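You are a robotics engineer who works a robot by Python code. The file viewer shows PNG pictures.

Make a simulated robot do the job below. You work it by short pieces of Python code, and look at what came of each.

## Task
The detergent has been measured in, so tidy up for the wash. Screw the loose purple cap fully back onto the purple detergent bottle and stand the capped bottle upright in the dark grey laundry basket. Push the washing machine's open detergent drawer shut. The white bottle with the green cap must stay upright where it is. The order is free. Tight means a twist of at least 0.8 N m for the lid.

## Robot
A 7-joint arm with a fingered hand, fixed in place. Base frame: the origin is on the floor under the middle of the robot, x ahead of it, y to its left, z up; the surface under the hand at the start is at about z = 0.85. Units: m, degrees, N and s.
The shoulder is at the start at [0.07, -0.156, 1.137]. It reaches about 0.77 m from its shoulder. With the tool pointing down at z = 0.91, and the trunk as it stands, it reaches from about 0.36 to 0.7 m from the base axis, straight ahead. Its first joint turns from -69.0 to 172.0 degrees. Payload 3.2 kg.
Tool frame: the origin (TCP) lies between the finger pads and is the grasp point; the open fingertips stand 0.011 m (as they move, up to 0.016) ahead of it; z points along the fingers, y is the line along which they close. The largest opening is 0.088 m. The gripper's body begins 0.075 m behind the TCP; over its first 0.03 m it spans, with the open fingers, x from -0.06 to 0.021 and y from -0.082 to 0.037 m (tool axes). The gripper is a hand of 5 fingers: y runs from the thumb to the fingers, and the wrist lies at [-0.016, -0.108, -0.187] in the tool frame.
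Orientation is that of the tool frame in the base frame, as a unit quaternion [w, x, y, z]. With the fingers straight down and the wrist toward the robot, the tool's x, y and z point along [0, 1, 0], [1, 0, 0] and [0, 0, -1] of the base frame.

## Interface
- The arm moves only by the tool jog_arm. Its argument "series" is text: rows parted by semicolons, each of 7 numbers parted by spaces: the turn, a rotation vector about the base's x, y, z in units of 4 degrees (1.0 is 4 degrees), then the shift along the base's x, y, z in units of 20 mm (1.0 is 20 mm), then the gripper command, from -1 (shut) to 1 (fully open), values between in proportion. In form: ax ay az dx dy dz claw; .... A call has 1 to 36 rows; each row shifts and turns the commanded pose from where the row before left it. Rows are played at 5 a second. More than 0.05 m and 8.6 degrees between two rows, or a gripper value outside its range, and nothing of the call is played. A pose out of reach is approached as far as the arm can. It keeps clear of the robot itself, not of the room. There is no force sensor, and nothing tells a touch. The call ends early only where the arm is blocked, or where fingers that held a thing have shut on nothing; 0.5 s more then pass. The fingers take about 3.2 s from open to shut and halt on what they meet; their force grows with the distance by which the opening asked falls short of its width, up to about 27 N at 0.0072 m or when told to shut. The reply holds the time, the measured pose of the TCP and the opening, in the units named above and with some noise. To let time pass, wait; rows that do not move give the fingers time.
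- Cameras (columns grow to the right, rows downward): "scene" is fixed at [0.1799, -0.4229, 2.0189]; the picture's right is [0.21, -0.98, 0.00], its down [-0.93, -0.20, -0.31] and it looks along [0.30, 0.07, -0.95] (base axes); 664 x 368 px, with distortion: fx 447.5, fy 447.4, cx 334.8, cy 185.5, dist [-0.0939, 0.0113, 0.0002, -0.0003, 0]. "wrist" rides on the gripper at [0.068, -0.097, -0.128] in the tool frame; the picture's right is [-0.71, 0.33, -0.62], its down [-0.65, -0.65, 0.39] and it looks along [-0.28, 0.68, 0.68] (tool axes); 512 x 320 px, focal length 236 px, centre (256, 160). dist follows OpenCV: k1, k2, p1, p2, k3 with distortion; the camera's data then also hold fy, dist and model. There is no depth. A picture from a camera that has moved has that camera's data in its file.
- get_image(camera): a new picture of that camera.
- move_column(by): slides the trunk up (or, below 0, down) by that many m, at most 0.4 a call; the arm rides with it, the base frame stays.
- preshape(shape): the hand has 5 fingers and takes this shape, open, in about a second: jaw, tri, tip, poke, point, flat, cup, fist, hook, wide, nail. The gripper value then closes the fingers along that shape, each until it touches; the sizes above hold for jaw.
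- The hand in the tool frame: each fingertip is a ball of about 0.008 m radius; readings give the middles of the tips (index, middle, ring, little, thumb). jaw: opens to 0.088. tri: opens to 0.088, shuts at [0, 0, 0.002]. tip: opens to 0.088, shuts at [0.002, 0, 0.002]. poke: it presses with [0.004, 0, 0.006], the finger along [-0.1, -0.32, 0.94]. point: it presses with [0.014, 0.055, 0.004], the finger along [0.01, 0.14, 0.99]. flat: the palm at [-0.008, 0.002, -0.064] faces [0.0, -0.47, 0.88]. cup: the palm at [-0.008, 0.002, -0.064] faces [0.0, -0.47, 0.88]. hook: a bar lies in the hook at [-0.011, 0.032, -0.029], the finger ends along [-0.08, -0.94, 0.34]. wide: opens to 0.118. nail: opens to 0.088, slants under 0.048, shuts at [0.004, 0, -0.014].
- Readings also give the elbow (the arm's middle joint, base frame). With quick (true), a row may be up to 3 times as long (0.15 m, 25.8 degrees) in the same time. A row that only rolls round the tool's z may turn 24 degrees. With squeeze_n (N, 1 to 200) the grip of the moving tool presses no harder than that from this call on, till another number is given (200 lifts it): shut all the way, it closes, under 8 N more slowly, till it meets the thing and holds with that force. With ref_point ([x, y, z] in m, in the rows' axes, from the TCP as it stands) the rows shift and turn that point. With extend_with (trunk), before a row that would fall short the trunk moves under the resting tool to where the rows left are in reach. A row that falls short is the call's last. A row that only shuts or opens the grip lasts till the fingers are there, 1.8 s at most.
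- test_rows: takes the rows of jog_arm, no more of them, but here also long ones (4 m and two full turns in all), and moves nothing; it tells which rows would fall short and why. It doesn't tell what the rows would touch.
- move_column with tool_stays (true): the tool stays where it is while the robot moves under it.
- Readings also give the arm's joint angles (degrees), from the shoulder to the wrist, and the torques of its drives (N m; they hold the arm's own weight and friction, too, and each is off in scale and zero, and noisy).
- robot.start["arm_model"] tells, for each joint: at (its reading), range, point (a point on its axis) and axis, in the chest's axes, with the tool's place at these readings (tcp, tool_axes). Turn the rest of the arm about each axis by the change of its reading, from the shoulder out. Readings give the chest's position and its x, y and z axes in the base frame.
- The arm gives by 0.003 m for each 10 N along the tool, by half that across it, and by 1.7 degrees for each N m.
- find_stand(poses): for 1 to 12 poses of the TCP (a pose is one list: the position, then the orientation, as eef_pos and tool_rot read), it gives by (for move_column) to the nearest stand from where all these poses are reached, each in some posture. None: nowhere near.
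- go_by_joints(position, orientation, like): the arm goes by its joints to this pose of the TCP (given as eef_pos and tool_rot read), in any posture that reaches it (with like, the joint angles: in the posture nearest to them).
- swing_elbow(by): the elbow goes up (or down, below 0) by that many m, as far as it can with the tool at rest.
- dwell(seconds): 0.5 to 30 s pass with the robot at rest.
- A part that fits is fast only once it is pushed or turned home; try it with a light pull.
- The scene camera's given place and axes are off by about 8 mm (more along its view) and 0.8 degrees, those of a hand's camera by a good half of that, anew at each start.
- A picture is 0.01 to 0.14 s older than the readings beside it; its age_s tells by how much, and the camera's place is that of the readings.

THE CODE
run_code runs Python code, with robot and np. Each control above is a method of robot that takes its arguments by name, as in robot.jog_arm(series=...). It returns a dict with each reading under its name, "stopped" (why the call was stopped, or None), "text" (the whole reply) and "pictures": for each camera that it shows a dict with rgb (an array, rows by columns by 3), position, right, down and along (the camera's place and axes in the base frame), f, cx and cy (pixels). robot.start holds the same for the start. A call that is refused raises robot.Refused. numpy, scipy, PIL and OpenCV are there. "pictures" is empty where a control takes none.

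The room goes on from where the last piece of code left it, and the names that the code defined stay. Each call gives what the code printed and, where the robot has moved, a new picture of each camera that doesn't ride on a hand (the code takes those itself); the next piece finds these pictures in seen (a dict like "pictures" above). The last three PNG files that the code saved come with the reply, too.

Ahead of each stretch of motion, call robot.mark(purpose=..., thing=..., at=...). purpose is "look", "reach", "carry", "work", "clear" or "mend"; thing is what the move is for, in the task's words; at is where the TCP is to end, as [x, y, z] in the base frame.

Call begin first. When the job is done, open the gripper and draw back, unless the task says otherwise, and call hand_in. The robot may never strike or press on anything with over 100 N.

Request:
begin()

```text
The code runs in /workdir/runs/start0.
time_s: 0.0
eef_pos: [0.419, -0.3487, 1.2277]
tool_rot: [0.0, 0.708, 0.707, 0.0]
opening: 0.0879
shape: jaw
fingertips: [[0.0097, 0.0505, -0.0009], [-0.0103, 0.0518, 0.004], [-0.0288, 0.0513, -0.0007], [-0.0464, 0.0463, -0.0196], [0.0004, -0.0534, 0.0019]]
joint angles: [166.5, -15.1, -59.4, 92.8, -128.8, 73.8, 118.6]
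joint torques: [8.32, -1.2, -3.36, -4.32, 0.66, -0.47, 0.04]
elbow: [0.1418, -0.1152, 1.3702]
trunk travel left (down, up): [-0.762, 0.078]
chest position: [0.0021, -0.0007, 1.137]
chest axes: [[1.0, 0.0, -0.0003], [0.0, 1.0, 0.0013], [0.0003, -0.0013, 1.0]]
at 0 s; pictures: scene
```

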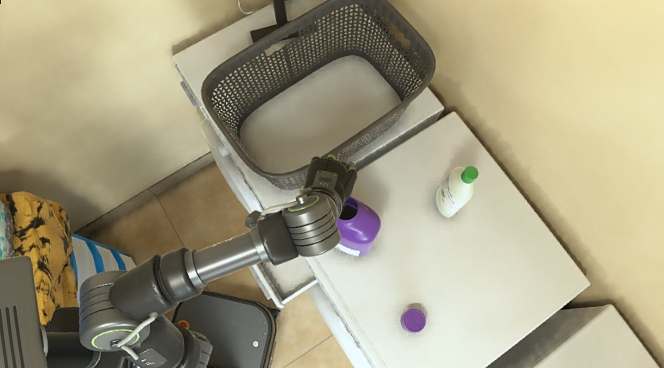

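```python
from PIL import Image
import cv2
print(robot.start.keys())
print(robot.start['arm_model'])
def save(p,name,s=2):
    im=Image.fromarray(p['rgb']); im=im.resize((im.width*s,im.height*s),Image.LANCZOS); im.save(name)
S0=robot.get_image(camera='scene')
print(S0.keys())
s0=S0['pictures']['scene']
print({k:v for k,v in s0.items() if k!='rgb'})
w0=robot.get_image(camera='wrist')['pictures']['wrist']
print({k:v for k,v in w0.items() if k!='rgb'})
save(s0,'s0.png',3); save(w0,'w0.png',3)
```

```text
dict_keys(['stopped', 'text', 'time_s', 'eef_pos', 'tool_rot', 'opening', 'shape', 'fingertips', 'joint angles', 'joint torques', 'elbow', 'trunk travel left (down, up)', 'chest position', 'chest axes', 'pictures', 'arm_model'])
{'at': [166.54, -15.12, -59.38, 92.77, -128.76, 73.75, 118.61], 'range': [[-66.0, 170.0], [-23.0, 147.0], [-147.0, 147.0], [2.0, 144.0], [-164.0, 164.0], [-115.0, 115.0], [-172.0, 172.0]], 'point': [[0.0697, -0.0887, 0.0004], [0.0697, -0.1543, 0.0005], [0.0864, -0.1348, 0.0704], [0.1408, -0.1125, 0.2366], [0.1998, -0.1879, 0.2684], [0.31, -0.3611, 0.2798], [0.3432, -0.3612, 0.2359]], 'axis': [[0.0, -1.0, 0.0013], [0.9726, -0.0003, -0.2324], [0.2244, 0.262, 0.9386], [0.8061, 0.4913, -0.3298], [0.536, -0.8424, 0.0554], [0.7001, 0.4803, 0.5283], [0.6028, -0.0011, -0.7979]], 'slides': [False, False, False, False, False, False, False], 'tcp': [0.418, -0.3452, 0.0931], 'tool_axes': [[-0.0007, 1.0, -0.0018], [1.0, 0.0007, 0.0012], [0.0012, -0.0018, -1.0]]}
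dict_keys(['stopped', 'text', 'taken', 'pictures'])
{'position': array([ 0.1799, -0.4229,  2.0189]), 'right': array([ 0.2145, -0.9767,  0.    ]), 'down': array([-0.929 , -0.204 , -0.3088]), 'along': array([ 0.3016,  0.0662, -0.9511]), 'f': 447.5, 'cx': 334.8, 'cy': 185.5, 'fy': 447.4, 'dist': array([-0.0939,  0.0113,  0.0002, -0.0003,  0.    ]), 'model': 'radial', 'age_s': 0.119}
{'position': array([ 0.3213, -0.2811,  1.3553]), 'right': array([ 0.3316, -0.7079,  0.6237]), 'down': array([-0.6525, -0.6495, -0.3902]), 'along': array([ 0.6813, -0.2776, -0.6773]), 'f': 236.2, 'cx': 256.0, 'cy': 160.0, 'age_s': 0.031}
at 0 s; pictures: s0.png, w0.png
```

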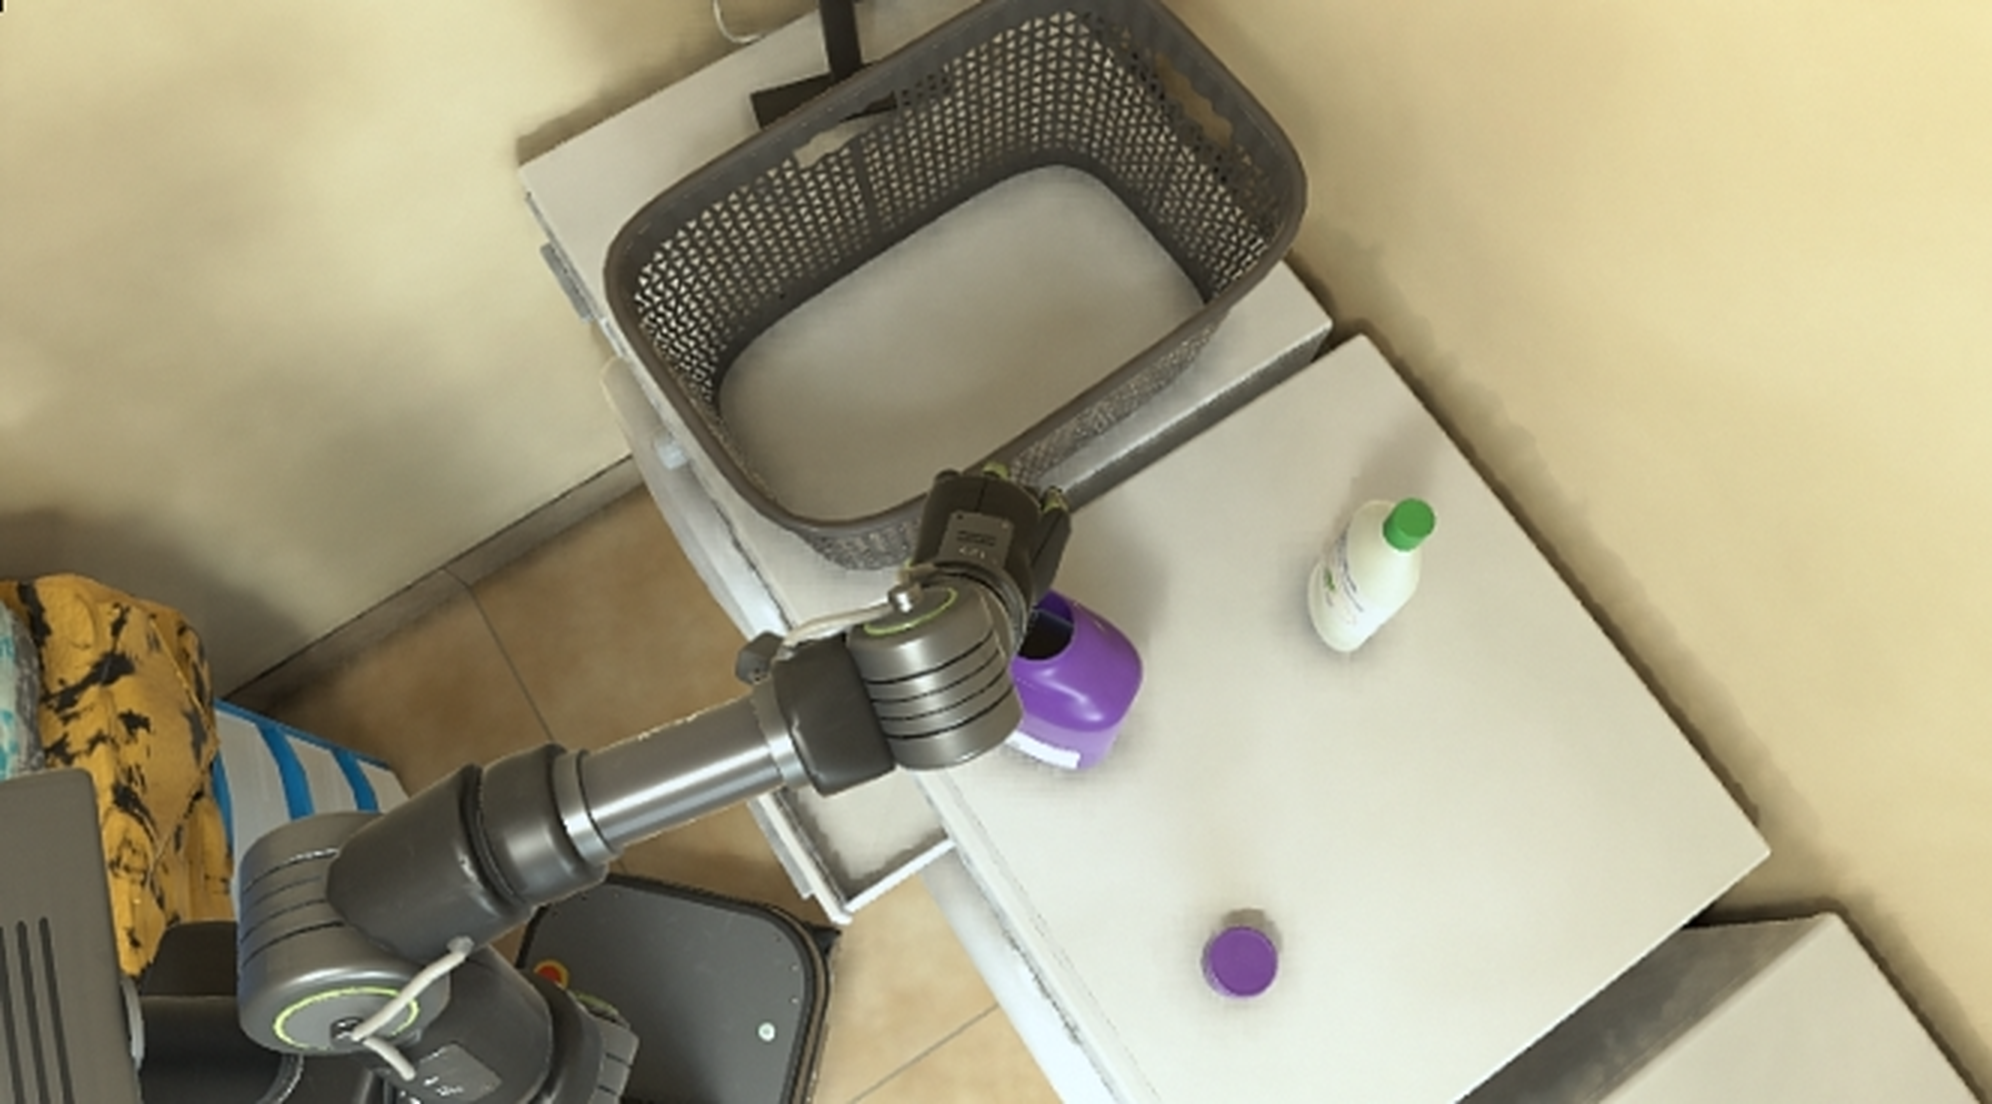

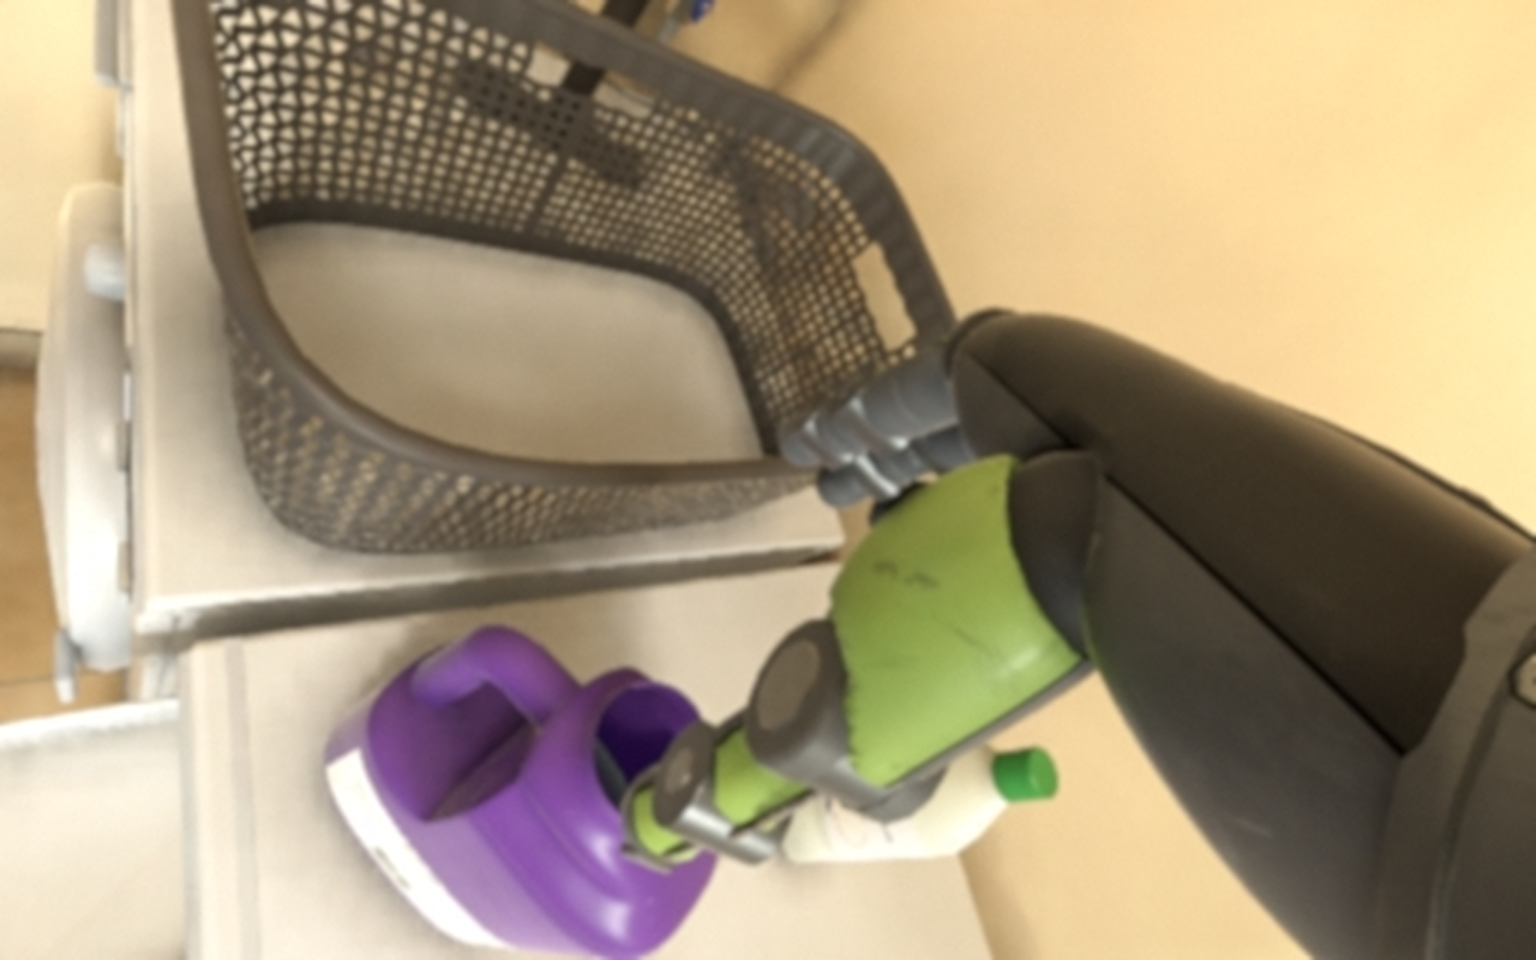

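```python
from scipy.spatial.transform import Rotation as Rot
def ray(p,u,v):
    if 'dist' in p:
        K=np.array([[p['f'],0,p['cx']],[0,p['fy'],p['cy']],[0,0,1]])
        x,y=cv2.undistortPoints(np.array([[[u,v]]],float),K,np.array(p['dist']))[0,0]
    else:
        x=(u-p['cx'])/p['f']; y=(v-p['cy'])/p['f']
    d=np.array(p['along'])+x*np.array(p['right'])+y*np.array(p['down'])
    return np.array(p['position']),d/np.linalg.norm(d)
def onz(p,u,v,z):
    o,d=ray(p,u,v); return o+d*(z-o[2])/d[2]
def proj(p,P):
    P=np.atleast_2d(P)-np.array(p['position'])
    x=P@np.array(p['right']);y=P@np.array(p['down']);z=P@np.array(p['along'])
    x=x/z;y=y/z
    if 'dist' in p:
        k1,k2,p1,p2,k3=p['dist'];r2=x*x+y*y;k=1+k1*r2+k2*r2*r2+k3*r2**3
        x,y=x*k+2*p1*x*y+p2*(r2+2*x*x),y*k+p1*(r2+2*y*y)+2*p2*x*y
    return np.c_[x*p['f']+p['cx'],y*p.get('fy',p['f'])+p['cy']]
def tri(*rays):
    A=np.zeros((3,3));b=np.zeros(3)
    for o,d in rays:
        M=np.eye(3)-np.outer(d,d);A+=M;b+=M@o
    P=np.linalg.solve(A,b)
    return P,[np.linalg.norm(np.cross(P-o,d)) for o,d in rays]
def crop(p,box,name,s=8,grid=10):
    x0,y0,x1,y1=box
    im=Image.fromarray(p['rgb'][y0:y1,x0:x1]).resize(((x1-x0)*s,(y1-y0)*s),Image.BICUBIC)
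    a=np.array(im)
    if grid:
        for x in range((x0//grid+1)*grid,x1,grid):
            X=int((x-x0+.5)*s); cv2.line(a,(X,0),(X,12),(255,0,0),1); cv2.putText(a,str(x),(X-12,24),0,0.4,(255,0,0),1)
            for y in range((y0//grid+1)*grid,y1,grid):
                Y=int((y-y0+.5)*s); cv2.circle(a,(X,Y),1,(255,0,0),-1)
        for y in range((y0//grid+1)*grid,y1,grid):
            Y=int((y-y0+.5)*s); cv2.line(a,(0,Y),(12,Y),(255,0,0),1); cv2.putText(a,str(y),(14,Y+4),0,0.4,(255,0,0),1)
    Image.fromarray(a).save(name)
np.set_printoptions(precision=4,suppress=True)
def avgimg(cam,n=8):
    ps=[robot.get_image(camera=cam)['pictures'][cam] for i in range(n)]
    p=dict(ps[-1]); p['rgb']=np.mean([q['rgb'] for q in ps],0).round().astype(np.uint8)
    for k in ['position','right','down','along']: p[k]=np.mean([q[k] for q in ps],0)
    return p
s0=avgimg('scene'); w0=avgimg('wrist')
for n,(u,v) in dict(wm_backleft=(455,111),wm_backright=(590,284),wm_front1=(305,258),wm_front2=(375,367),cap=(413,320),dry_backright=(444,108),dry_frontleft=(173,56),white=(446,207)).items():
    print(n,onz(s0,u,v,0.85))
crop(s0,(230,150,450,368),'a.png',6)
crop(w0,(0,170,300,320),'b.png',5)
```

```text
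wm_backleft [ 0.8507 -0.6367  0.85  ]
wm_backright [ 0.4275 -1.0618  0.85  ]
wm_front1 [ 0.339  -0.3082  0.85  ]
wm_front2 [ 0.1128 -0.5391  0.85  ]
cap [ 0.2437 -0.6114  0.85  ]
dry_backright [ 0.8532 -0.6035  0.85  ]
dry_frontleft [0.8555 0.239  0.85  ]
white [ 0.5554 -0.6502  0.85  ]
at 0 s; pictures: a.png, b.png
```

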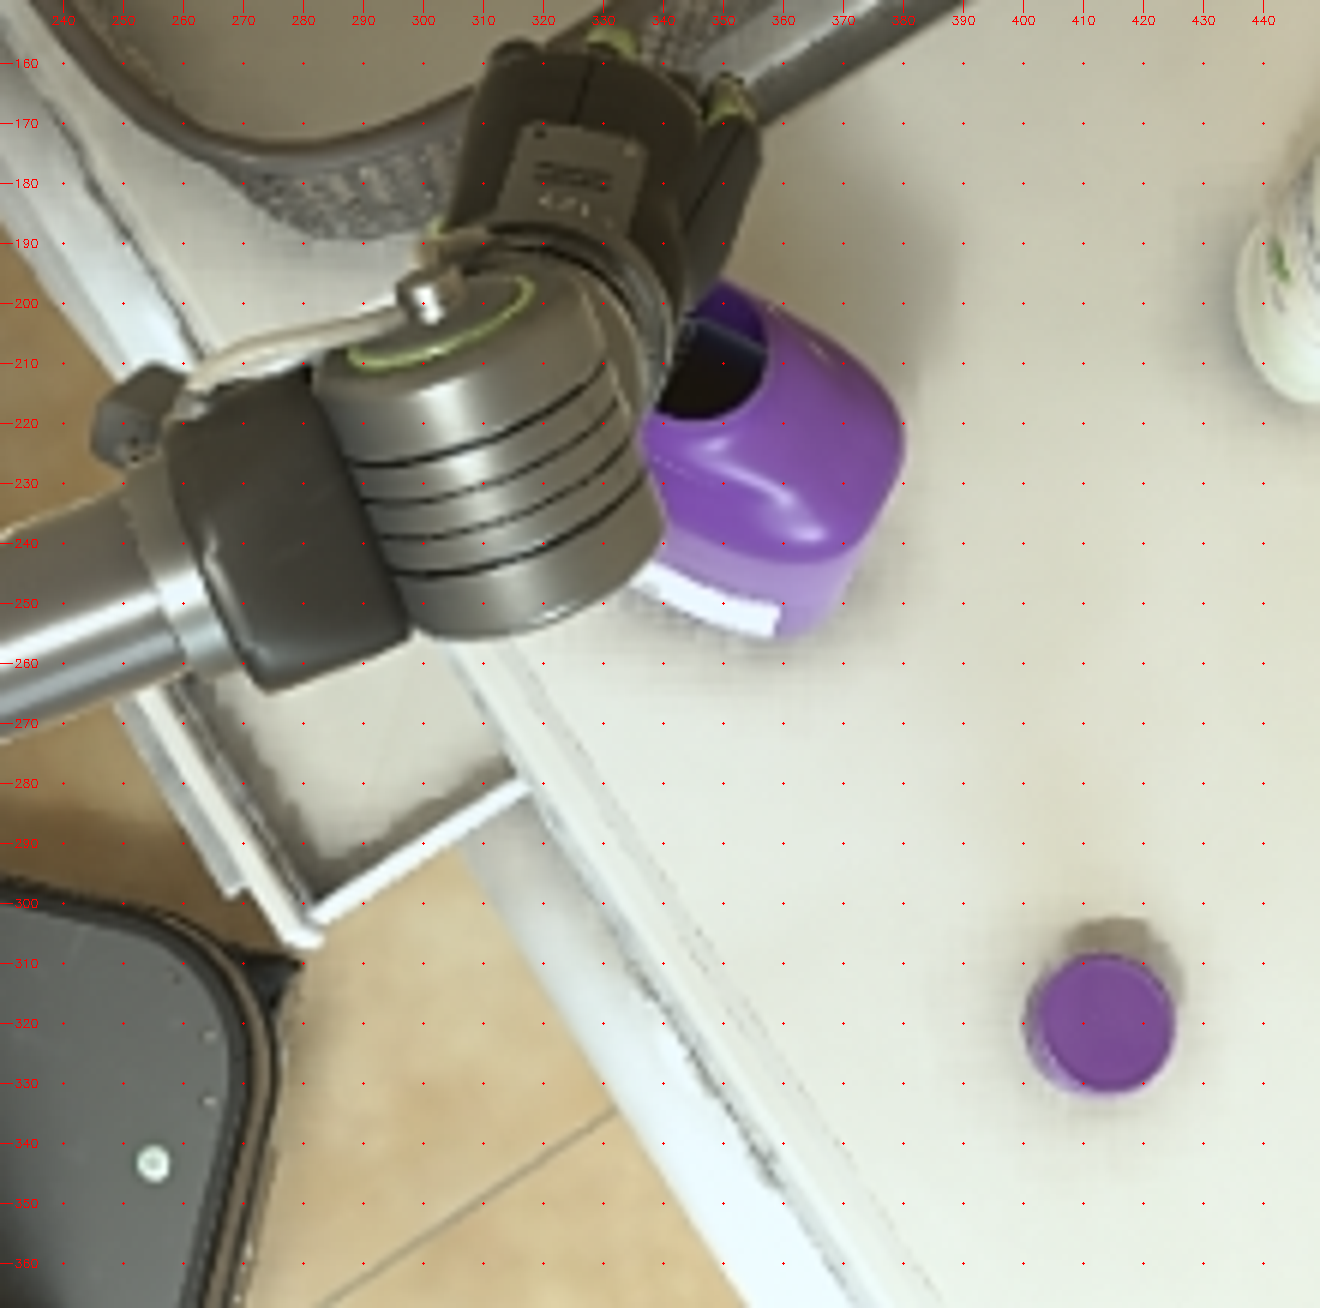

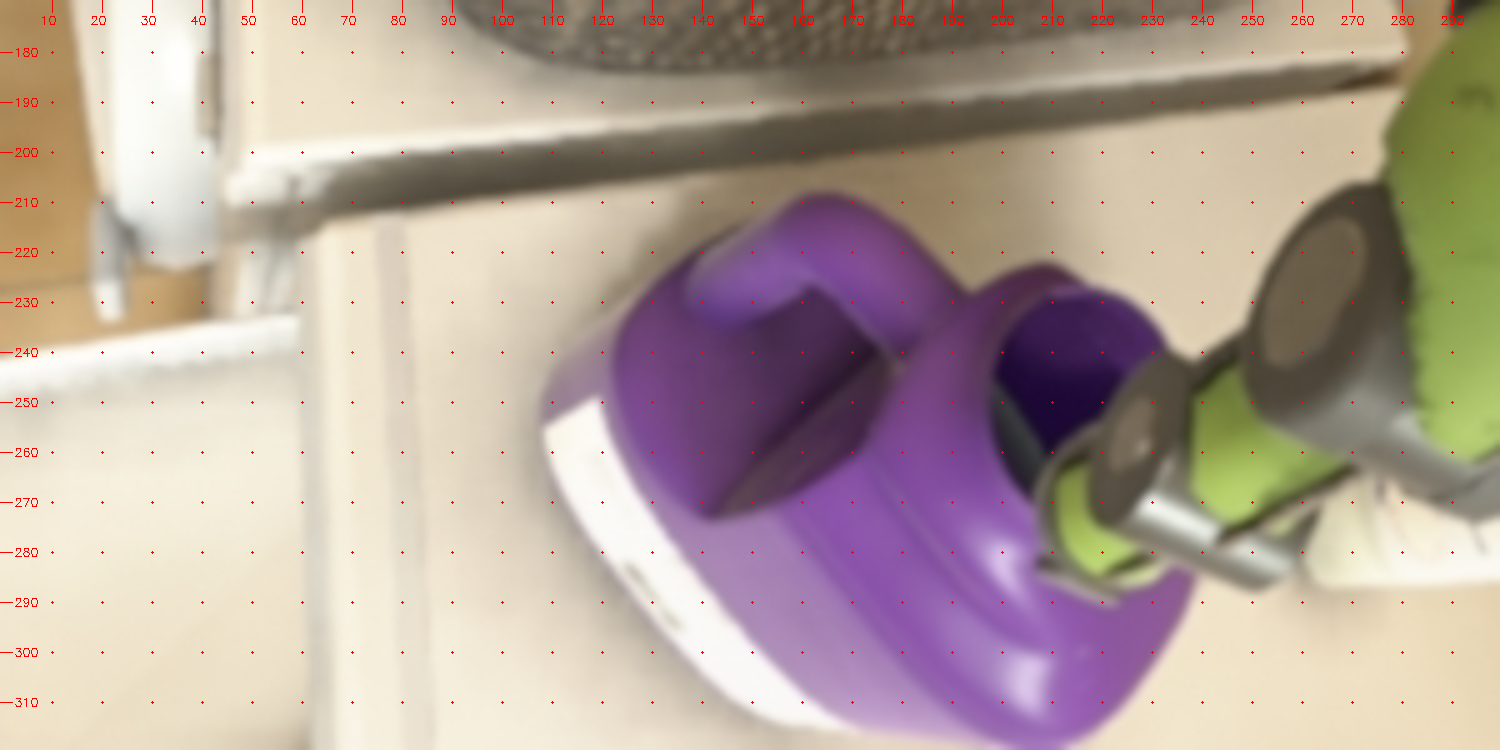

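```python
print('neck',tri(ray(s0,345,207.5),ray(w0,217,250)))
print('dry backright',tri(ray(s0,444,107.5),ray(w0,281,181)))
print('greencap',tri(ray(s0,470,173),ray(w0,347,257)))
print('wm frontleft',onz(w0,63,215,0.85), onz(w0,66,318,0.85), onz(w0,277,188,0.85))
print('dry front right',onz(w0,46,203,0.85))
crop(s0,(160,0,460,200),'a.png',5)
crop(w0,(0,0,340,210),'b.png',5)
```

```text
neck (array([ 0.4252, -0.3913,  1.104 ]), [np.float64(0.0016236472394557928), np.float64(0.001623647239455925)])
dry backright (array([ 0.8586, -0.6094,  0.8341]), [np.float64(0.0060964017599567785), np.float64(0.006096401759956752)])
greencap (array([ 0.566 , -0.6467,  1.0881]), [np.float64(0.0022910116468931054), np.float64(0.002291011646893357)])
wm frontleft [ 0.4235 -0.2219  0.85  ] [ 0.3136 -0.3311  0.85  ] [ 0.8004 -0.5969  0.85  ]
dry front right [ 0.4251 -0.1905  0.85  ]
at 0 s; pictures: a.png, b.png
```

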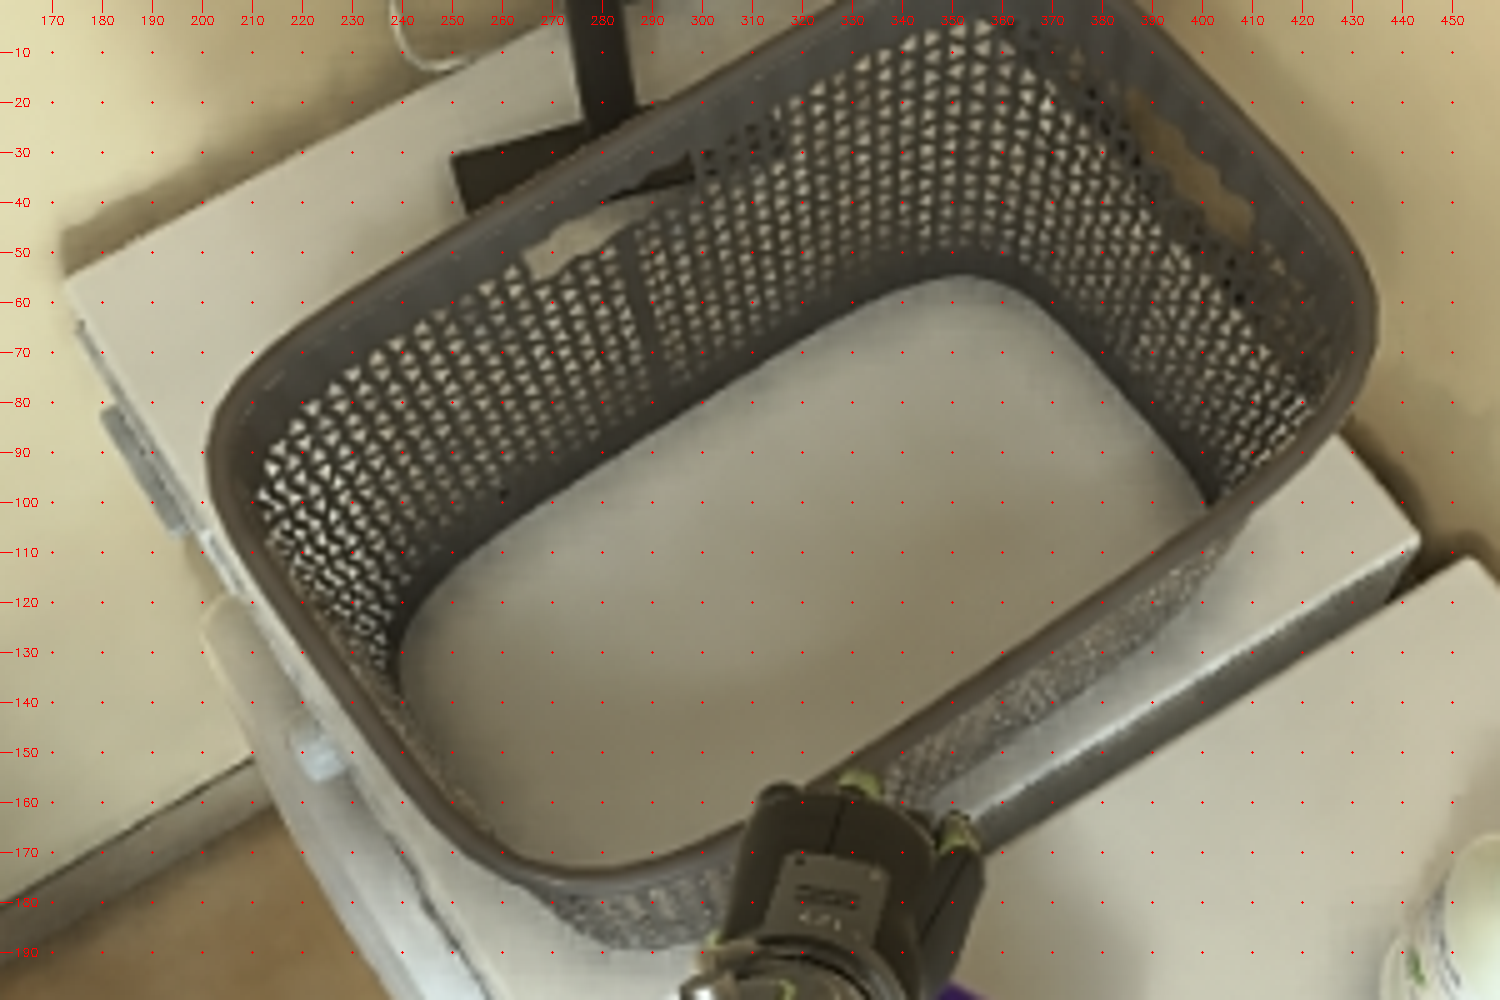

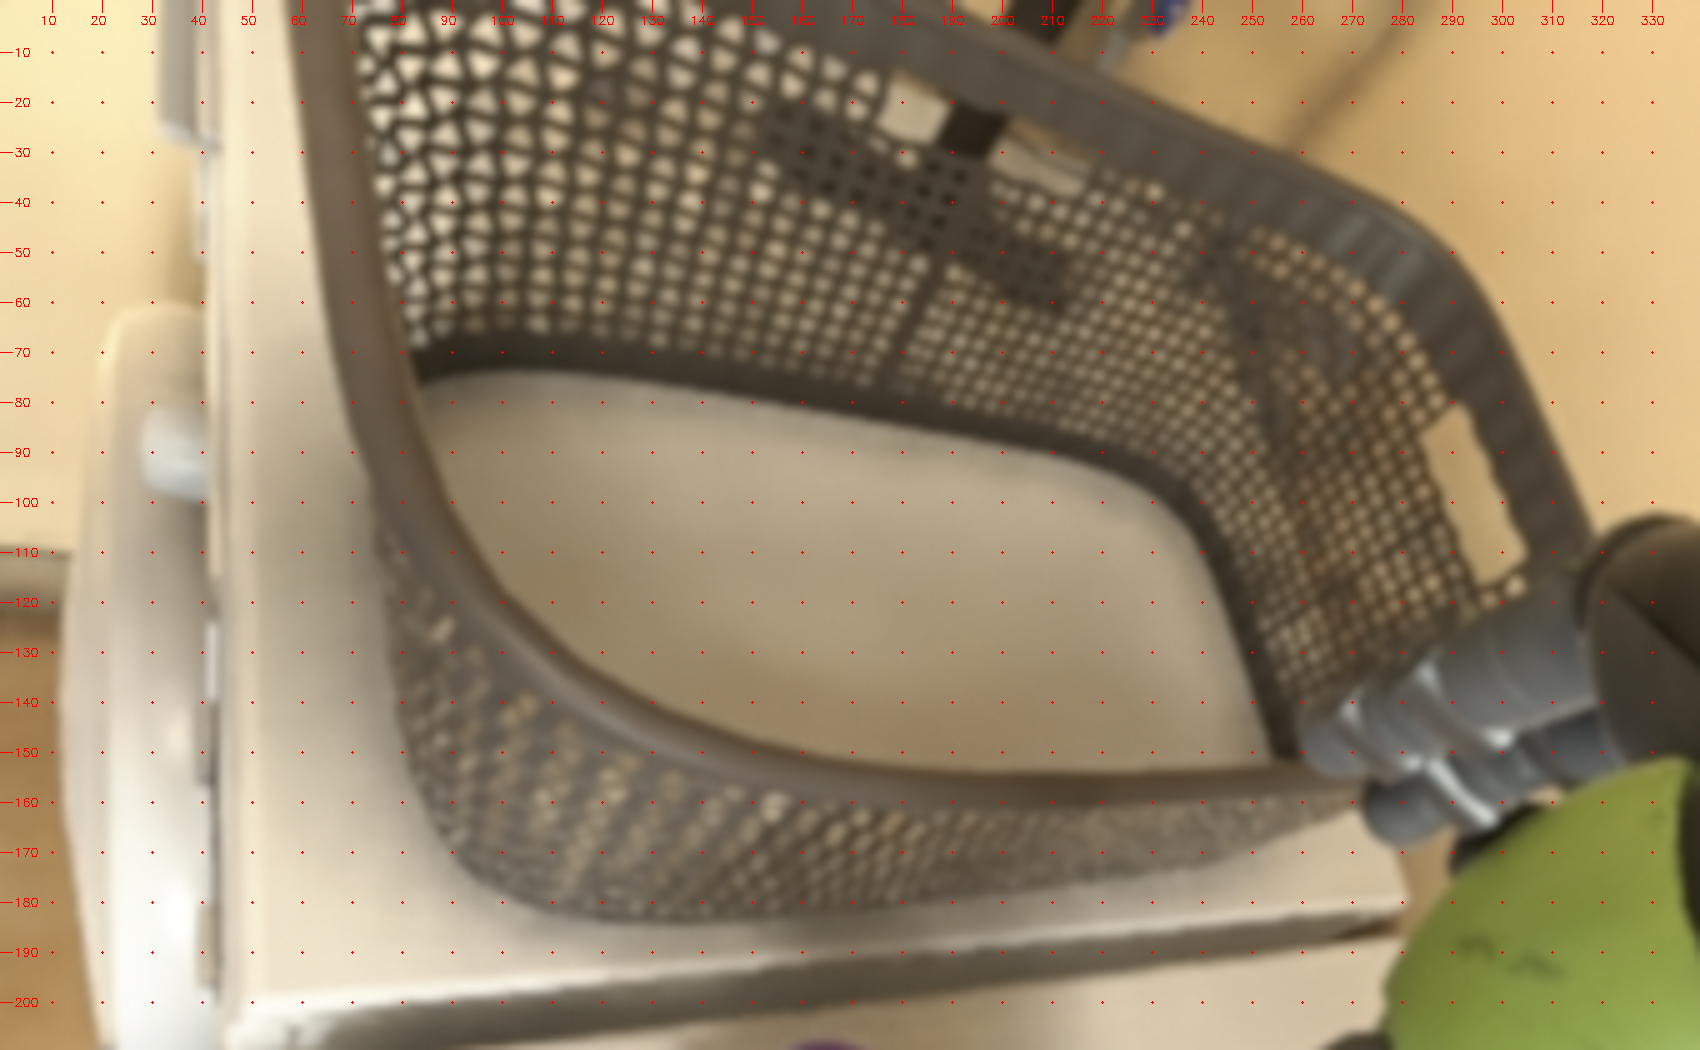

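```python
def ortho(p,z,xr=(0.1,1.15),yr=(-0.85,0.3),res=0.0015):
    xs=np.arange(xr[1],xr[0],-res); ys=np.arange(yr[1],yr[0],-res)
    X,Y=np.meshgrid(xs,ys,indexing='ij')
    P=np.c_[X.ravel(),Y.ravel(),np.full(X.size,z)]
    uv=proj(p,P)
    dep=(P-p['position'])@p['along']; uv[dep<0.02]=-10
    a=cv2.remap(p['rgb'],uv[:,0].reshape(X.shape).astype(np.float32),uv[:,1].reshape(X.shape).astype(np.float32),cv2.INTER_CUBIC)
    return a
def grid(a,xr=(0.1,1.15),yr=(-0.85,0.3),res=0.0015,st=0.1):
    a=a.copy()
    for x in np.arange(np.ceil(xr[0]/st)*st,xr[1],st):
        r=int(round((xr[1]-x)/res)); cv2.putText(a,'%.2f'%x,(0,r),0,0.4,(255,0,0),1)
        for y in np.arange(np.ceil(yr[0]/st)*st,yr[1],st):
            c=int(round((yr[1]-y)/res)); cv2.drawMarker(a,(c,r),(255,0,0),cv2.MARKER_CROSS,6,1)
    for y in np.arange(np.ceil(yr[0]/st)*st,yr[1],st):
        c=int(round((yr[1]-y)/res)); cv2.putText(a,'%.2f'%y,(c-15,12),0,0.4,(255,0,0),1)
    return a
print('handle hole far',tri(ray(s0,398,36),ray(w0,294,98)))
print('handle hole left',tri(ray(s0,265,52),ray(w0,176,21)))
Image.fromarray(np.hstack([grid(ortho(s0,0.85)),grid(ortho(w0,0.85))])).save('a.png')
Image.fromarray(np.hstack([grid((ortho(s0,z)//2+ortho(w0,z)//2)) for z in (1.08,1.12)])).save('b.png')
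```

```text
handle hole far (array([ 0.9296, -0.4288,  1.037 ]), [np.float64(0.0007331075243427682), np.float64(0.0007331075243427822)])
handle hole left (array([ 0.8281, -0.0939,  1.0049]), [np.float64(0.0038905223955822636), np.float64(0.003890522395582209)])
at 0 s; pictures: a.png, b.png
```

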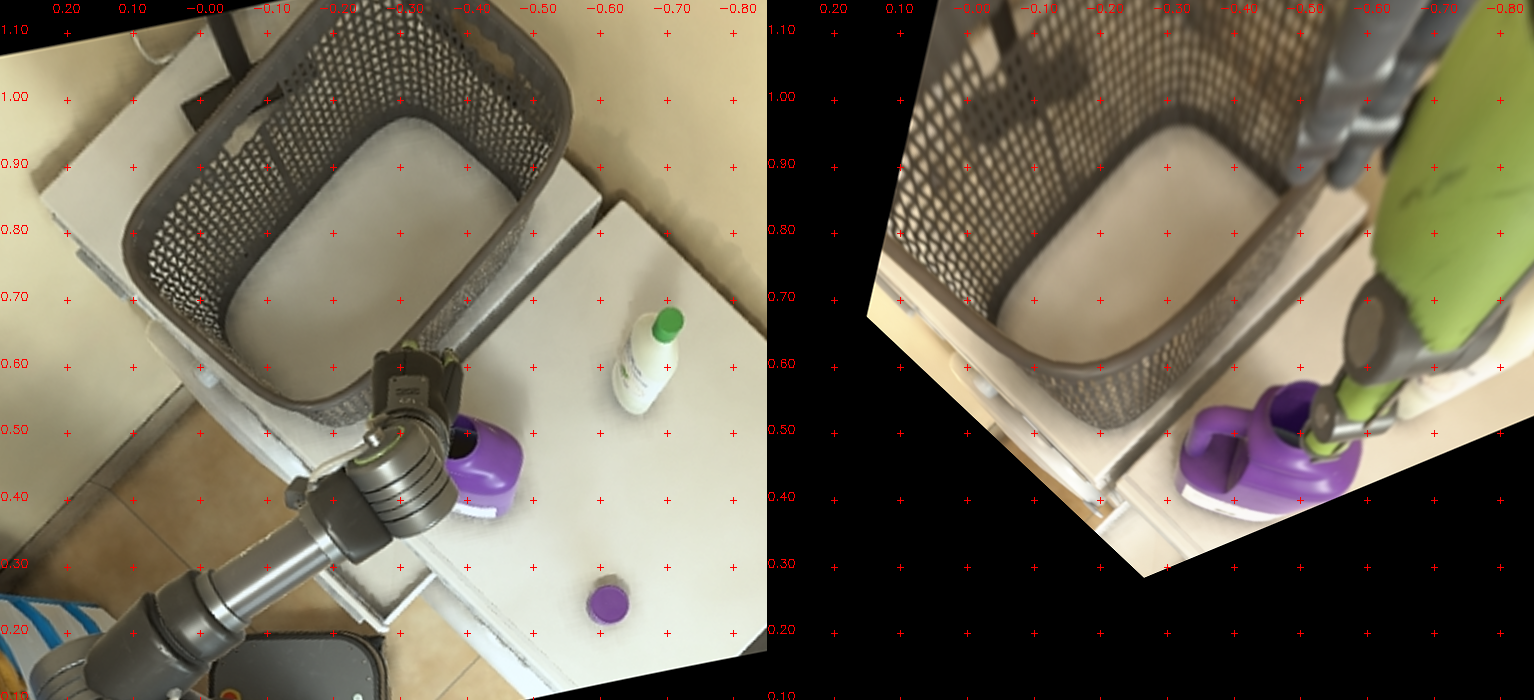

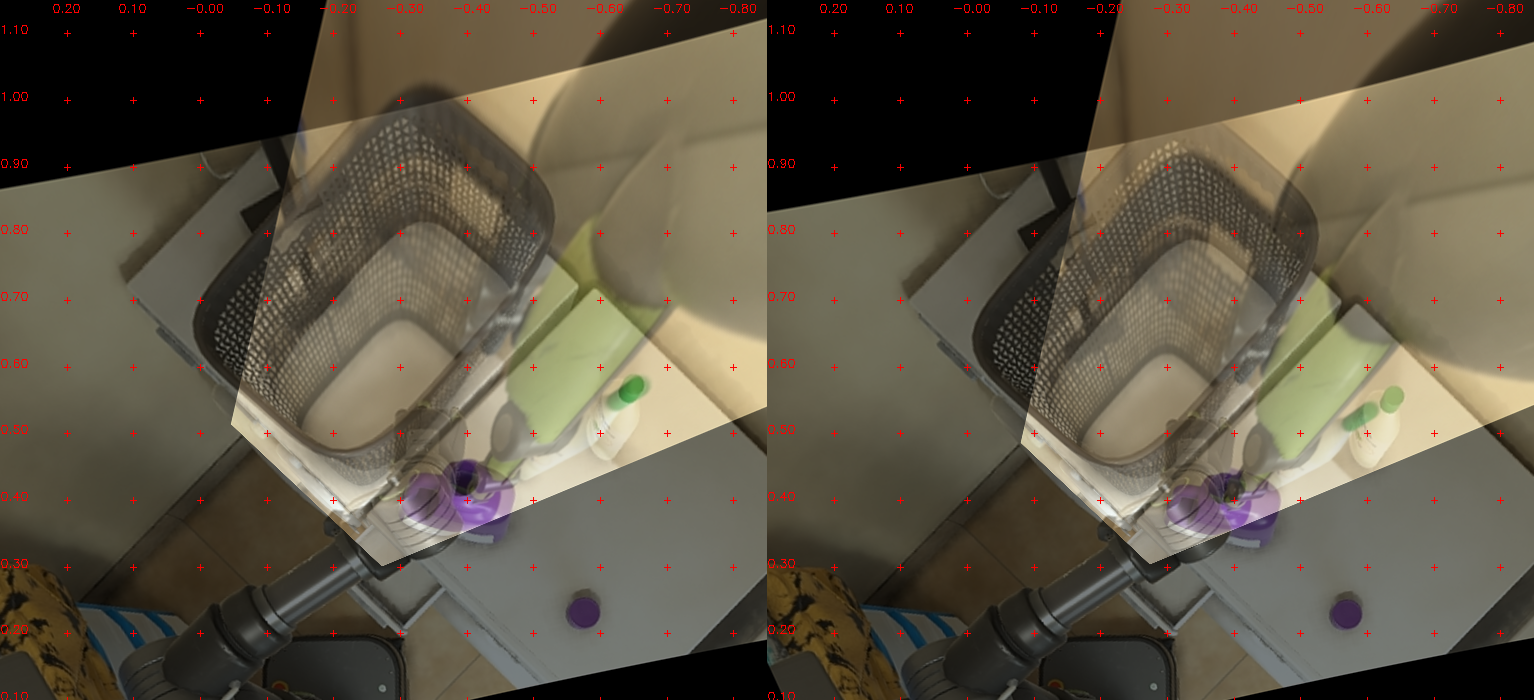

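```python
AM=robot.start['arm_model']
q0=np.array(AM['at']);PT=np.array(AM['point']);AX=np.array(AM['axis']);AX/=np.linalg.norm(AX,axis=1)[:,None];RG=np.array(AM['range'])
def fk(q,chest=np.array([0.0021,-0.0007,1.137]),full=False):
    R=np.eye(3);t=np.zeros(3);pts=[];axs=[]
    for i in range(7):
        pts.append(R@PT[i]+t+chest);axs.append(R@AX[i])
        Ri=Rot.from_rotvec(AX[i]*np.radians(q[i]-q0[i])).as_matrix()
        t=R@(PT[i]-Ri@PT[i])+t;R=R@Ri
    p=R@np.array(AM['tcp'])+t+chest; Rt=R@np.array(AM['tool_axes']).T
    return (p,Rt,np.array(pts),np.array(axs)) if full else (p,Rt)
Rd=np.array([[0,1,0],[1,0,0],[0,0,-1.]])
def Ryaw(a): return Rot.from_euler('z',a,degrees=True).as_matrix()@Rd
def quat(R):
    x,y,z,w=Rot.from_matrix(R).as_quat(); return [float(w),float(x),float(y),float(z)]
def toR(q): return Rot.from_quat([q[1],q[2],q[3],q[0]]).as_matrix()
from scipy.optimize import least_squares
def ik(p,R,qi,chest=np.array([0.0021,-0.0007,1.137]),w=1e-4):
    def f(q):
        a,B=fk(q,chest); return np.r_[(a-p)*10,Rot.from_matrix(B@R.T).as_rotvec()*2,(q-qi)*w]
    r=least_squares(f,np.clip(qi,RG[:,0]+.1,RG[:,1]-.1),bounds=(RG[:,0],RG[:,1]))
    return r.x,np.linalg.norm(r.fun[:6])
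for nm,P in dict(neck=[0.425,-0.391,1.12],cap=[0.243,-0.605,0.875]).items():
    for a in range(-180,180,30):
        r=robot.find_stand(poses=[P+quat(Ryaw(a))]); print(nm,a,r['text'][:150])
```

```text
neck -180 by: None
neck -150 by: 0.0
neck -120 by: 0.0
neck -90 by: 0.0
neck -60 by: 0.0
neck -30 by: 0.0
neck 0 by: 0.0
neck 30 by: 0.0
neck 60 by: 0.0
neck 90 by: None
neck 120 by: None
neck 150 by: None
cap -180 by: -0.1
cap -150 by: -0.1
cap -120 by: 0.0
cap -90 by: 0.0
cap -60 by: 0.0
cap -30 by: 0.0
cap 0 by: -0.1
cap 30 by: -0.1
cap 60 by: None
cap 90 by: None
cap 120 by: None
cap 150 by: None
at 0 s; pictures: scene
```

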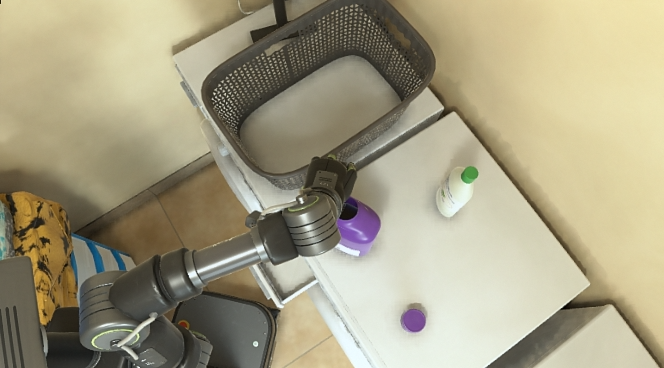

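```python
def fmt(rows): return '; '.join(' '.join('%.4f'%v for v in r) for r in rows)
def row(drot,dp,g): return list(np.array(drot)/4.)+list(np.array(dp)/0.02)+[g]
P0=np.array(robot.start['eef_pos'])
neck=np.array([0.425,-0.391,1.12]);capP=np.array([0.243,-0.605,0.875])
for sgn in (1,-1):
    rows=[row([0,0,0],neck-P0,1)]+[row([0,0,10*sgn],[0,0,0],1)]*24
    r=robot.test_rows(series=fmt(rows)); print(sgn,r['text'],'\n')
for a in (30,0,-20,-45,-70):
    rows=[row([0,0,a],[capP[0]-P0[0],capP[1]-P0[1],-0.05],1),row([0,0,0],[0,0,capP[2]-P0[2]+0.05],1)]
    r=robot.test_rows(series=fmt(rows)); print(a,r['text'],'\n')
print(r.keys())
```

```text
1 would fall short: row 11, 12, 13, 14, 15, 16, 17, 18, 19, 20, 21, 22, 23, 24, 25 (row 11: joint 5, 6 at its end (1 is at the shoulder); short by 0.001 m and 4.0 degrees; another posture of the arm reaches the last pose; with extend_with the robot looks for a place from which the rows are in reach)
fingertips at the last pose, as now bent (base frame): [[0.407, -0.437, 1.122], [0.39, -0.429, 1.118], [0.375, -0.42, 1.122], [0.361, -0.407, 1.141], [0.451, -0.343, 1.119]] 

-1 would fall short: row 6, 7, 8, 9, 10, 11, 12, 13, 14, 15, 16, 17, 18, 19, 20, 21, 22, 23, 24, 25 (row 6: the arm would meet the robot's body; short by 0.0 m and 7.0 degrees; no clear posture reaches the last pose from here; it does with the tool turned by [-26.0, -15.0, 0.0] degrees about the base axes; with extend_with the robot looks for a place from which the rows are in reach)
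fingertips at the last pose, as now bent (base frame): [[0.392, -0.351, 1.122], [0.407, -0.339, 1.118], [0.423, -0.331, 1.122], [0.441, -0.326, 1.141], [0.451, -0.435, 1.119]] 

30 would fall short: row 1 (row 1: joint 6 at its end (1 is at the shoulder); short by 0.021 m and 2.0 degrees; another posture of the arm reaches the last pose; with extend_with the robot looks for a place from which the rows are in reach)
fingertips at the last pose, as now bent (base frame): [[0.281, -0.571, 0.877], [0.292, -0.586, 0.873], [0.301, -0.602, 0.877], [0.306, -0.62, 0.896], [0.196, -0.63, 0.874]] 

0 every row is in reach
fingertips at the last pose, as now bent (base frame): [[0.292, -0.594, 0.877], [0.294, -0.613, 0.873], [0.293, -0.631, 0.877], [0.289, -0.649, 0.896], [0.189, -0.603, 0.874]] 

-20 every row is in reach
fingertips at the last pose, as now bent (base frame): [[0.292, -0.612, 0.877], [0.288, -0.631, 0.873], [0.281, -0.647, 0.877], [0.271, -0.663, 0.896], [0.193, -0.585, 0.874]] 

-45 every row is in reach
fingertips at the last pose, as now bent (base frame): [[0.284, -0.632, 0.877], [0.272, -0.647, 0.873], [0.259, -0.659, 0.877], [0.243, -0.669, 0.896], [0.205, -0.566, 0.874]] 

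-70 every row is in reach
fingertips at the last pose, as now bent (base frame): [[0.268, -0.647, 0.877], [0.251, -0.656, 0.873], [0.234, -0.661, 0.877], [0.215, -0.663, 0.896], [0.224, -0.554, 0.874]] 

dict_keys(['stopped', 'text', 'every row is in reach', 'fingertips at the last pose, as now bent (base frame)', 'pictures'])
at 0 s; pictures: scene
```

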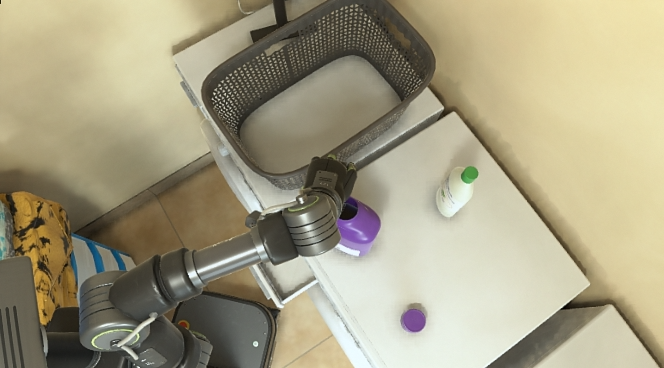

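```python
import time
p,R,pts,axs=fk(q0,full=True);print(pts)
def inter(i,j,pts=pts,axs=axs):
    return tri((pts[i],axs[i]),(pts[j],axs[j]))
for i in range(6): print(i,inter(i,i+1))
def allik(p,R,chest,n=25):
    out=[]
    rng=np.random.default_rng(0)
    for k in range(n):
        q,e=ikf(p,R,rng.uniform(RG[:,0],RG[:,1]),chest)
        if e<1e-3: out.append(q)
    return out
def rodr(a,t):
    K=np.array([[0,-a[2],a[1]],[a[2],0,-a[0]],[-a[1],a[0],0]]);return np.eye(3)+np.sin(t)*K+(1-np.cos(t))*K@K
TCP0=np.array(AM['tcp']);RT0=Rot.from_matrix(np.array(AM['tool_axes']).T).as_matrix()
def fk(q,chest=np.array([0.0021,-0.0007,1.137]),full=False):
    R=np.eye(3);t=np.zeros(3);pts=[];axs=[]
    for i in range(7):
        pts.append(R@PT[i]+t+chest);axs.append(R@AX[i])
        Ri=rodr(AX[i],np.radians(q[i]-q0[i]))
        t=R@(PT[i]-Ri@PT[i])+t;R=R@Ri
    p=R@TCP0+t+chest; Rt=R@RT0
    return (p,Rt,np.array(pts),np.array(axs)) if full else (p,Rt)
def jac(q,chest):
    p,R,pts,axs=fk(q,chest,True)
    return np.vstack([np.cross(axs,p-pts).T,axs.T]),p,R
def ikf(p,R,q,chest,it=60):
    q=q.copy()
    for k in range(it):
        J,a,B=jac(q,chest)
        e=np.r_[p-a,0.3*Rot.from_matrix(R@B.T).as_rotvec()];J[3:]*=0.3
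        if np.linalg.norm(e)<2e-4:break
        dq=np.degrees(J.T@np.linalg.solve(J@J.T+1e-4*np.eye(6),e))
        hit=((q<=RG[:,0]+1e-6)&(dq<0))|((q>=RG[:,1]-1e-6)&(dq>0))
        if hit.any():
            J[:,hit]=0;dq=np.degrees(J.T@np.linalg.solve(J@J.T+1e-4*np.eye(6),e))
        m=np.abs(dq).max()
        if m>25:dq*=25/m
        q=np.clip(q+dq,RG[:,0],RG[:,1])
    return q,np.linalg.norm(e)
t=time.time()
SH=inter(0,1)[0]-np.array([0.0021,-0.0007,1.137])
def swivel(q,chest):
    p,R,pts,axs=fk(q,chest,True);s=SH+chest;w=pts[5];e=pts[3]
    u=(w-s)/np.linalg.norm(w-s);up=np.array([0,0,1.])-u*u[2];up/=np.linalg.norm(up);rt=np.cross(u,up)
    return np.degrees(np.arctan2((e-s)@rt,(e-s)@up))
for cz in (1.21,1.137,1.0):
    print('chest',cz)
    ch=np.array([0.0021,-0.0007,cz])
    for a in range(150,-211,-30):
        sol=allik(neck,Ryaw(a),ch,60)
        A=sorted(int(swivel(q,ch)) for q in sol if q[5]>0);B=sorted(int(swivel(q,ch)) for q in sol if q[5]<0)
        print(a,'j6>0',A[::max(1,len(A)//8)]+A[-1:],'j6<0',B[::max(1,len(B)//8)]+B[-1:])
print(time.time()-t)
```

```text
[[ 0.0718 -0.0894  1.1374]
 [ 0.0718 -0.155   1.1375]
 [ 0.0885 -0.1355  1.2074]
 [ 0.1429 -0.1132  1.3736]
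 [ 0.2019 -0.1886  1.4054]
 [ 0.3121 -0.3618  1.4168]
 [ 0.3453 -0.3619  1.3729]]
0 (array([ 0.0718, -0.155 ,  1.1375]), [np.float64(7.158470938449173e-06), np.float64(7.158470938946852e-06)])
1 (array([ 0.0718, -0.155 ,  1.1375]), [np.float64(5.353278557002986e-06), np.float64(5.353278556893426e-06)])
2 (array([ 0.1352, -0.1015,  1.3722]), [np.float64(0.014021420204074203), np.float64(0.014021420204074183)])
3 (array([ 0.1464, -0.1101,  1.3868]), [np.float64(0.014029404696938088), np.float64(0.014029404696937703)])
4 (array([ 0.3121, -0.3618,  1.4168]), [np.float64(4.824654275519894e-06), np.float64(4.82465427531543e-06)])
5 (array([ 0.3121, -0.3618,  1.4168]), [np.float64(2.3873970012605683e-05), np.float64(2.3873970012593652e-05)])
chest 1.21
150 j6>0 [] j6<0 []
120 j6>0 [] j6<0 []
90 j6>0 [-45, -31, -15, 7, 9, 71, 72, 92, 99, 109, 109] j6<0 [-9, -8, 7, 8, 31, 72, 72, 84, 94, 96, 103, 103, 109, 109, 109]
60 j6>0 [-65, -50, -37, -22, 14, 97, 99, 101, 102, 106, 106, 106] j6<0 [-15, -5, 14, 97, 100, 102, 105, 106, 107]
30 j6>0 [-70, -52, -34, -8, 80, 98, 112, 120, 122, 135] j6<0 [-74, -18, -9, -5, 25, 41, 86, 87, 92, 95, 101, 104, 105, 129, 134, 134]
0 j6>0 [-70, -69, -63, -44, -42, -41, -21, -11, 58, 58, 58, 158, 160, 161, 161] j6<0 [-113, -28, -8, 35, 37, 82, 89, 111, 128, 128]
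-30 j6>0 [-40, -37, -34, -31, -26, 77, 85, 91, 97, 98, 98] j6<0 [-139, -32, -21, -9, 72, 83, 103, 119, 133, 133]
-60 j6>0 [-147, -130, -32, -26, -12, 92, 92, 93, 93, 97, 103, 103] j6<0 [-148, -35, -34, -33, -13, 92, 94, 98, 100, 104, 104, 104]
-90 j6>0 [-20, 1, 1, 75, 90, 90, 90, 90, 90, 90, 90, 90, 91, 91] j6<0 [-142, -37, -35, -21, -15, 13, 81, 90, 91, 91]
-120 j6>0 [-22, 15, 24, 56, 66, 66, 67, 67, 67, 68, 70, 70] j6<0 [-146, -43, -37, -20, -10, 36, 66, 68, 69, 69]
-150 j6>0 [-60, -54, -53, -52, 3, 20, 34, 43, 52, 53, 53, 53] j6<0 [-120, -109, -61, -60, -31, -24, -21, -3, 16, 32, 50, 50, 51, 51, 53, 53]
-180 j6>0 [-67, -46, -46, -44, -42, -41, -41, 0, 25, 25, 25, 25, 25] j6<0 [-67, -67, -67, -67, -55, -54, -29, -23, -10, -4, 25, 25, 25]
-210 j6>0 [] j6<0 []
chest 1.137
150 j6>0 [] j6<0 []
120 j6>0 [] j6<0 []
90 j6>0 [-10, -10, 3, 13, 15, 69, 73, 80, 80, 81, 81] j6<0 [-10, 0, 2, 36, 70, 71, 80, 80, 80, 80, 80, 80, 80, 80]
60 j6>0 [-55, -43, -23, 85, 101, 106, 115, 125, 127, 127, 127, 127] j6<0 [-21, -2, 93, 93, 102, 111, 126, 127, 127]
30 j6>0 [-66, -49, -35, 108, 108, 114, 116, 116, 118, 118] j6<0 [-70, -32, -19, -10, 108, 108, 108, 110, 113, 113, 116, 117, 118, 118]
0 j6>0 [-70, -62, -60, -51, -46, -32, -28, -28] j6<0 [-100, -41, -12, -8, 96, 104, 114, 121, 132, 132]
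-30 j6>0 [-125, -38, -35, -34, -28, 99, 99, 100, 101, 106, 107, 107] j6<0 [-129, -31, -30, -18, 99, 101, 108, 114, 120, 120]
-60 j6>0 [-142, -142, -124, -124, -30, -28, -28, 99, 101, 105, 108, 109, 109, 109, 109, 109] j6<0 [-142, -31, -31, -25, 97, 99, 99, 104, 104, 109, 109, 109]
-90 j6>0 [-20, -16, -16, 71, 81, 81, 81, 81, 81] j6<0 [-140, -35, -33, -26, -13, 75, 77, 79, 82, 82]
-120 j6>0 [3, 6, 43, 59, 59, 59, 59, 59] j6<0 [-140, -120, -45, -42, -38, -26, -19, -18, -12, 22, 33, 53, 58, 58, 58]
-150 j6>0 [-106, -63, -60, -57, 6, 11, 22, 22, 32, 32, 32, 32] j6<0 [-106, -96, -62, -58, -36, -28, -25, -20, 0, 28, 32, 32, 32, 32]
-180 j6>0 [] j6<0 []
-210 j6>0 [] j6<0 []
chest 1.0
150 j6>0 [] j6<0 []
120 j6>0 [] j6<0 []
90 j6>0 [] j6<0 []
60 j6>0 [] j6<0 []
30 j6>0 [-59, -50, -34, 98, 106, 108, 137, 140, 140, 140] j6<0 [-58, -37, -26, -12, 96, 106, 110, 122, 133, 137, 139, 140, 140, 140, 140, 140]
0 j6>0 [-65, -58, -52, -47, -22, -19, -11, -11] j6<0 [-90, -47, -21, -14, 113, 120, 131, 139, 143, 143]
-30 j6>0 [-116, -93, -49, -34, -29, -25, 124, 126, 126, 126, 126, 126, 126] j6<0 [-117, -39, -28, 96, 110, 112, 124, 126, 126, 126]
-60 j6>0 [-131, -119, -115, -101, -101, -37, -33, -33, 89, 95, 96, 97, 97, 97, 97] j6<0 [-132, -36, -35, -28, 80, 89, 91, 96, 96, 97, 97]
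-90 j6>0 [-54, -54, -53, -53, -20, -20, -20, -8, 63, 65, 66, 66] j6<0 [-135, -130, -42, -32, -9, 59, 65, 67, 67, 67]
-120 j6>0 [-115, -75, -66, -66, -26, -23, -21, 1, 28, 28, 28, 28, 28] j6<0 [-119, -119, -110, -85, -66, -44, -33, -29, -17, -4, 24, 25, 28, 28, 28]
-150 j6>0 [] j6<0 []
-180 j6>0 [] j6<0 []
-210 j6>0 [] j6<0 []
24.1411452293396
at 0 s; pictures: none, as the robot has not moved
```

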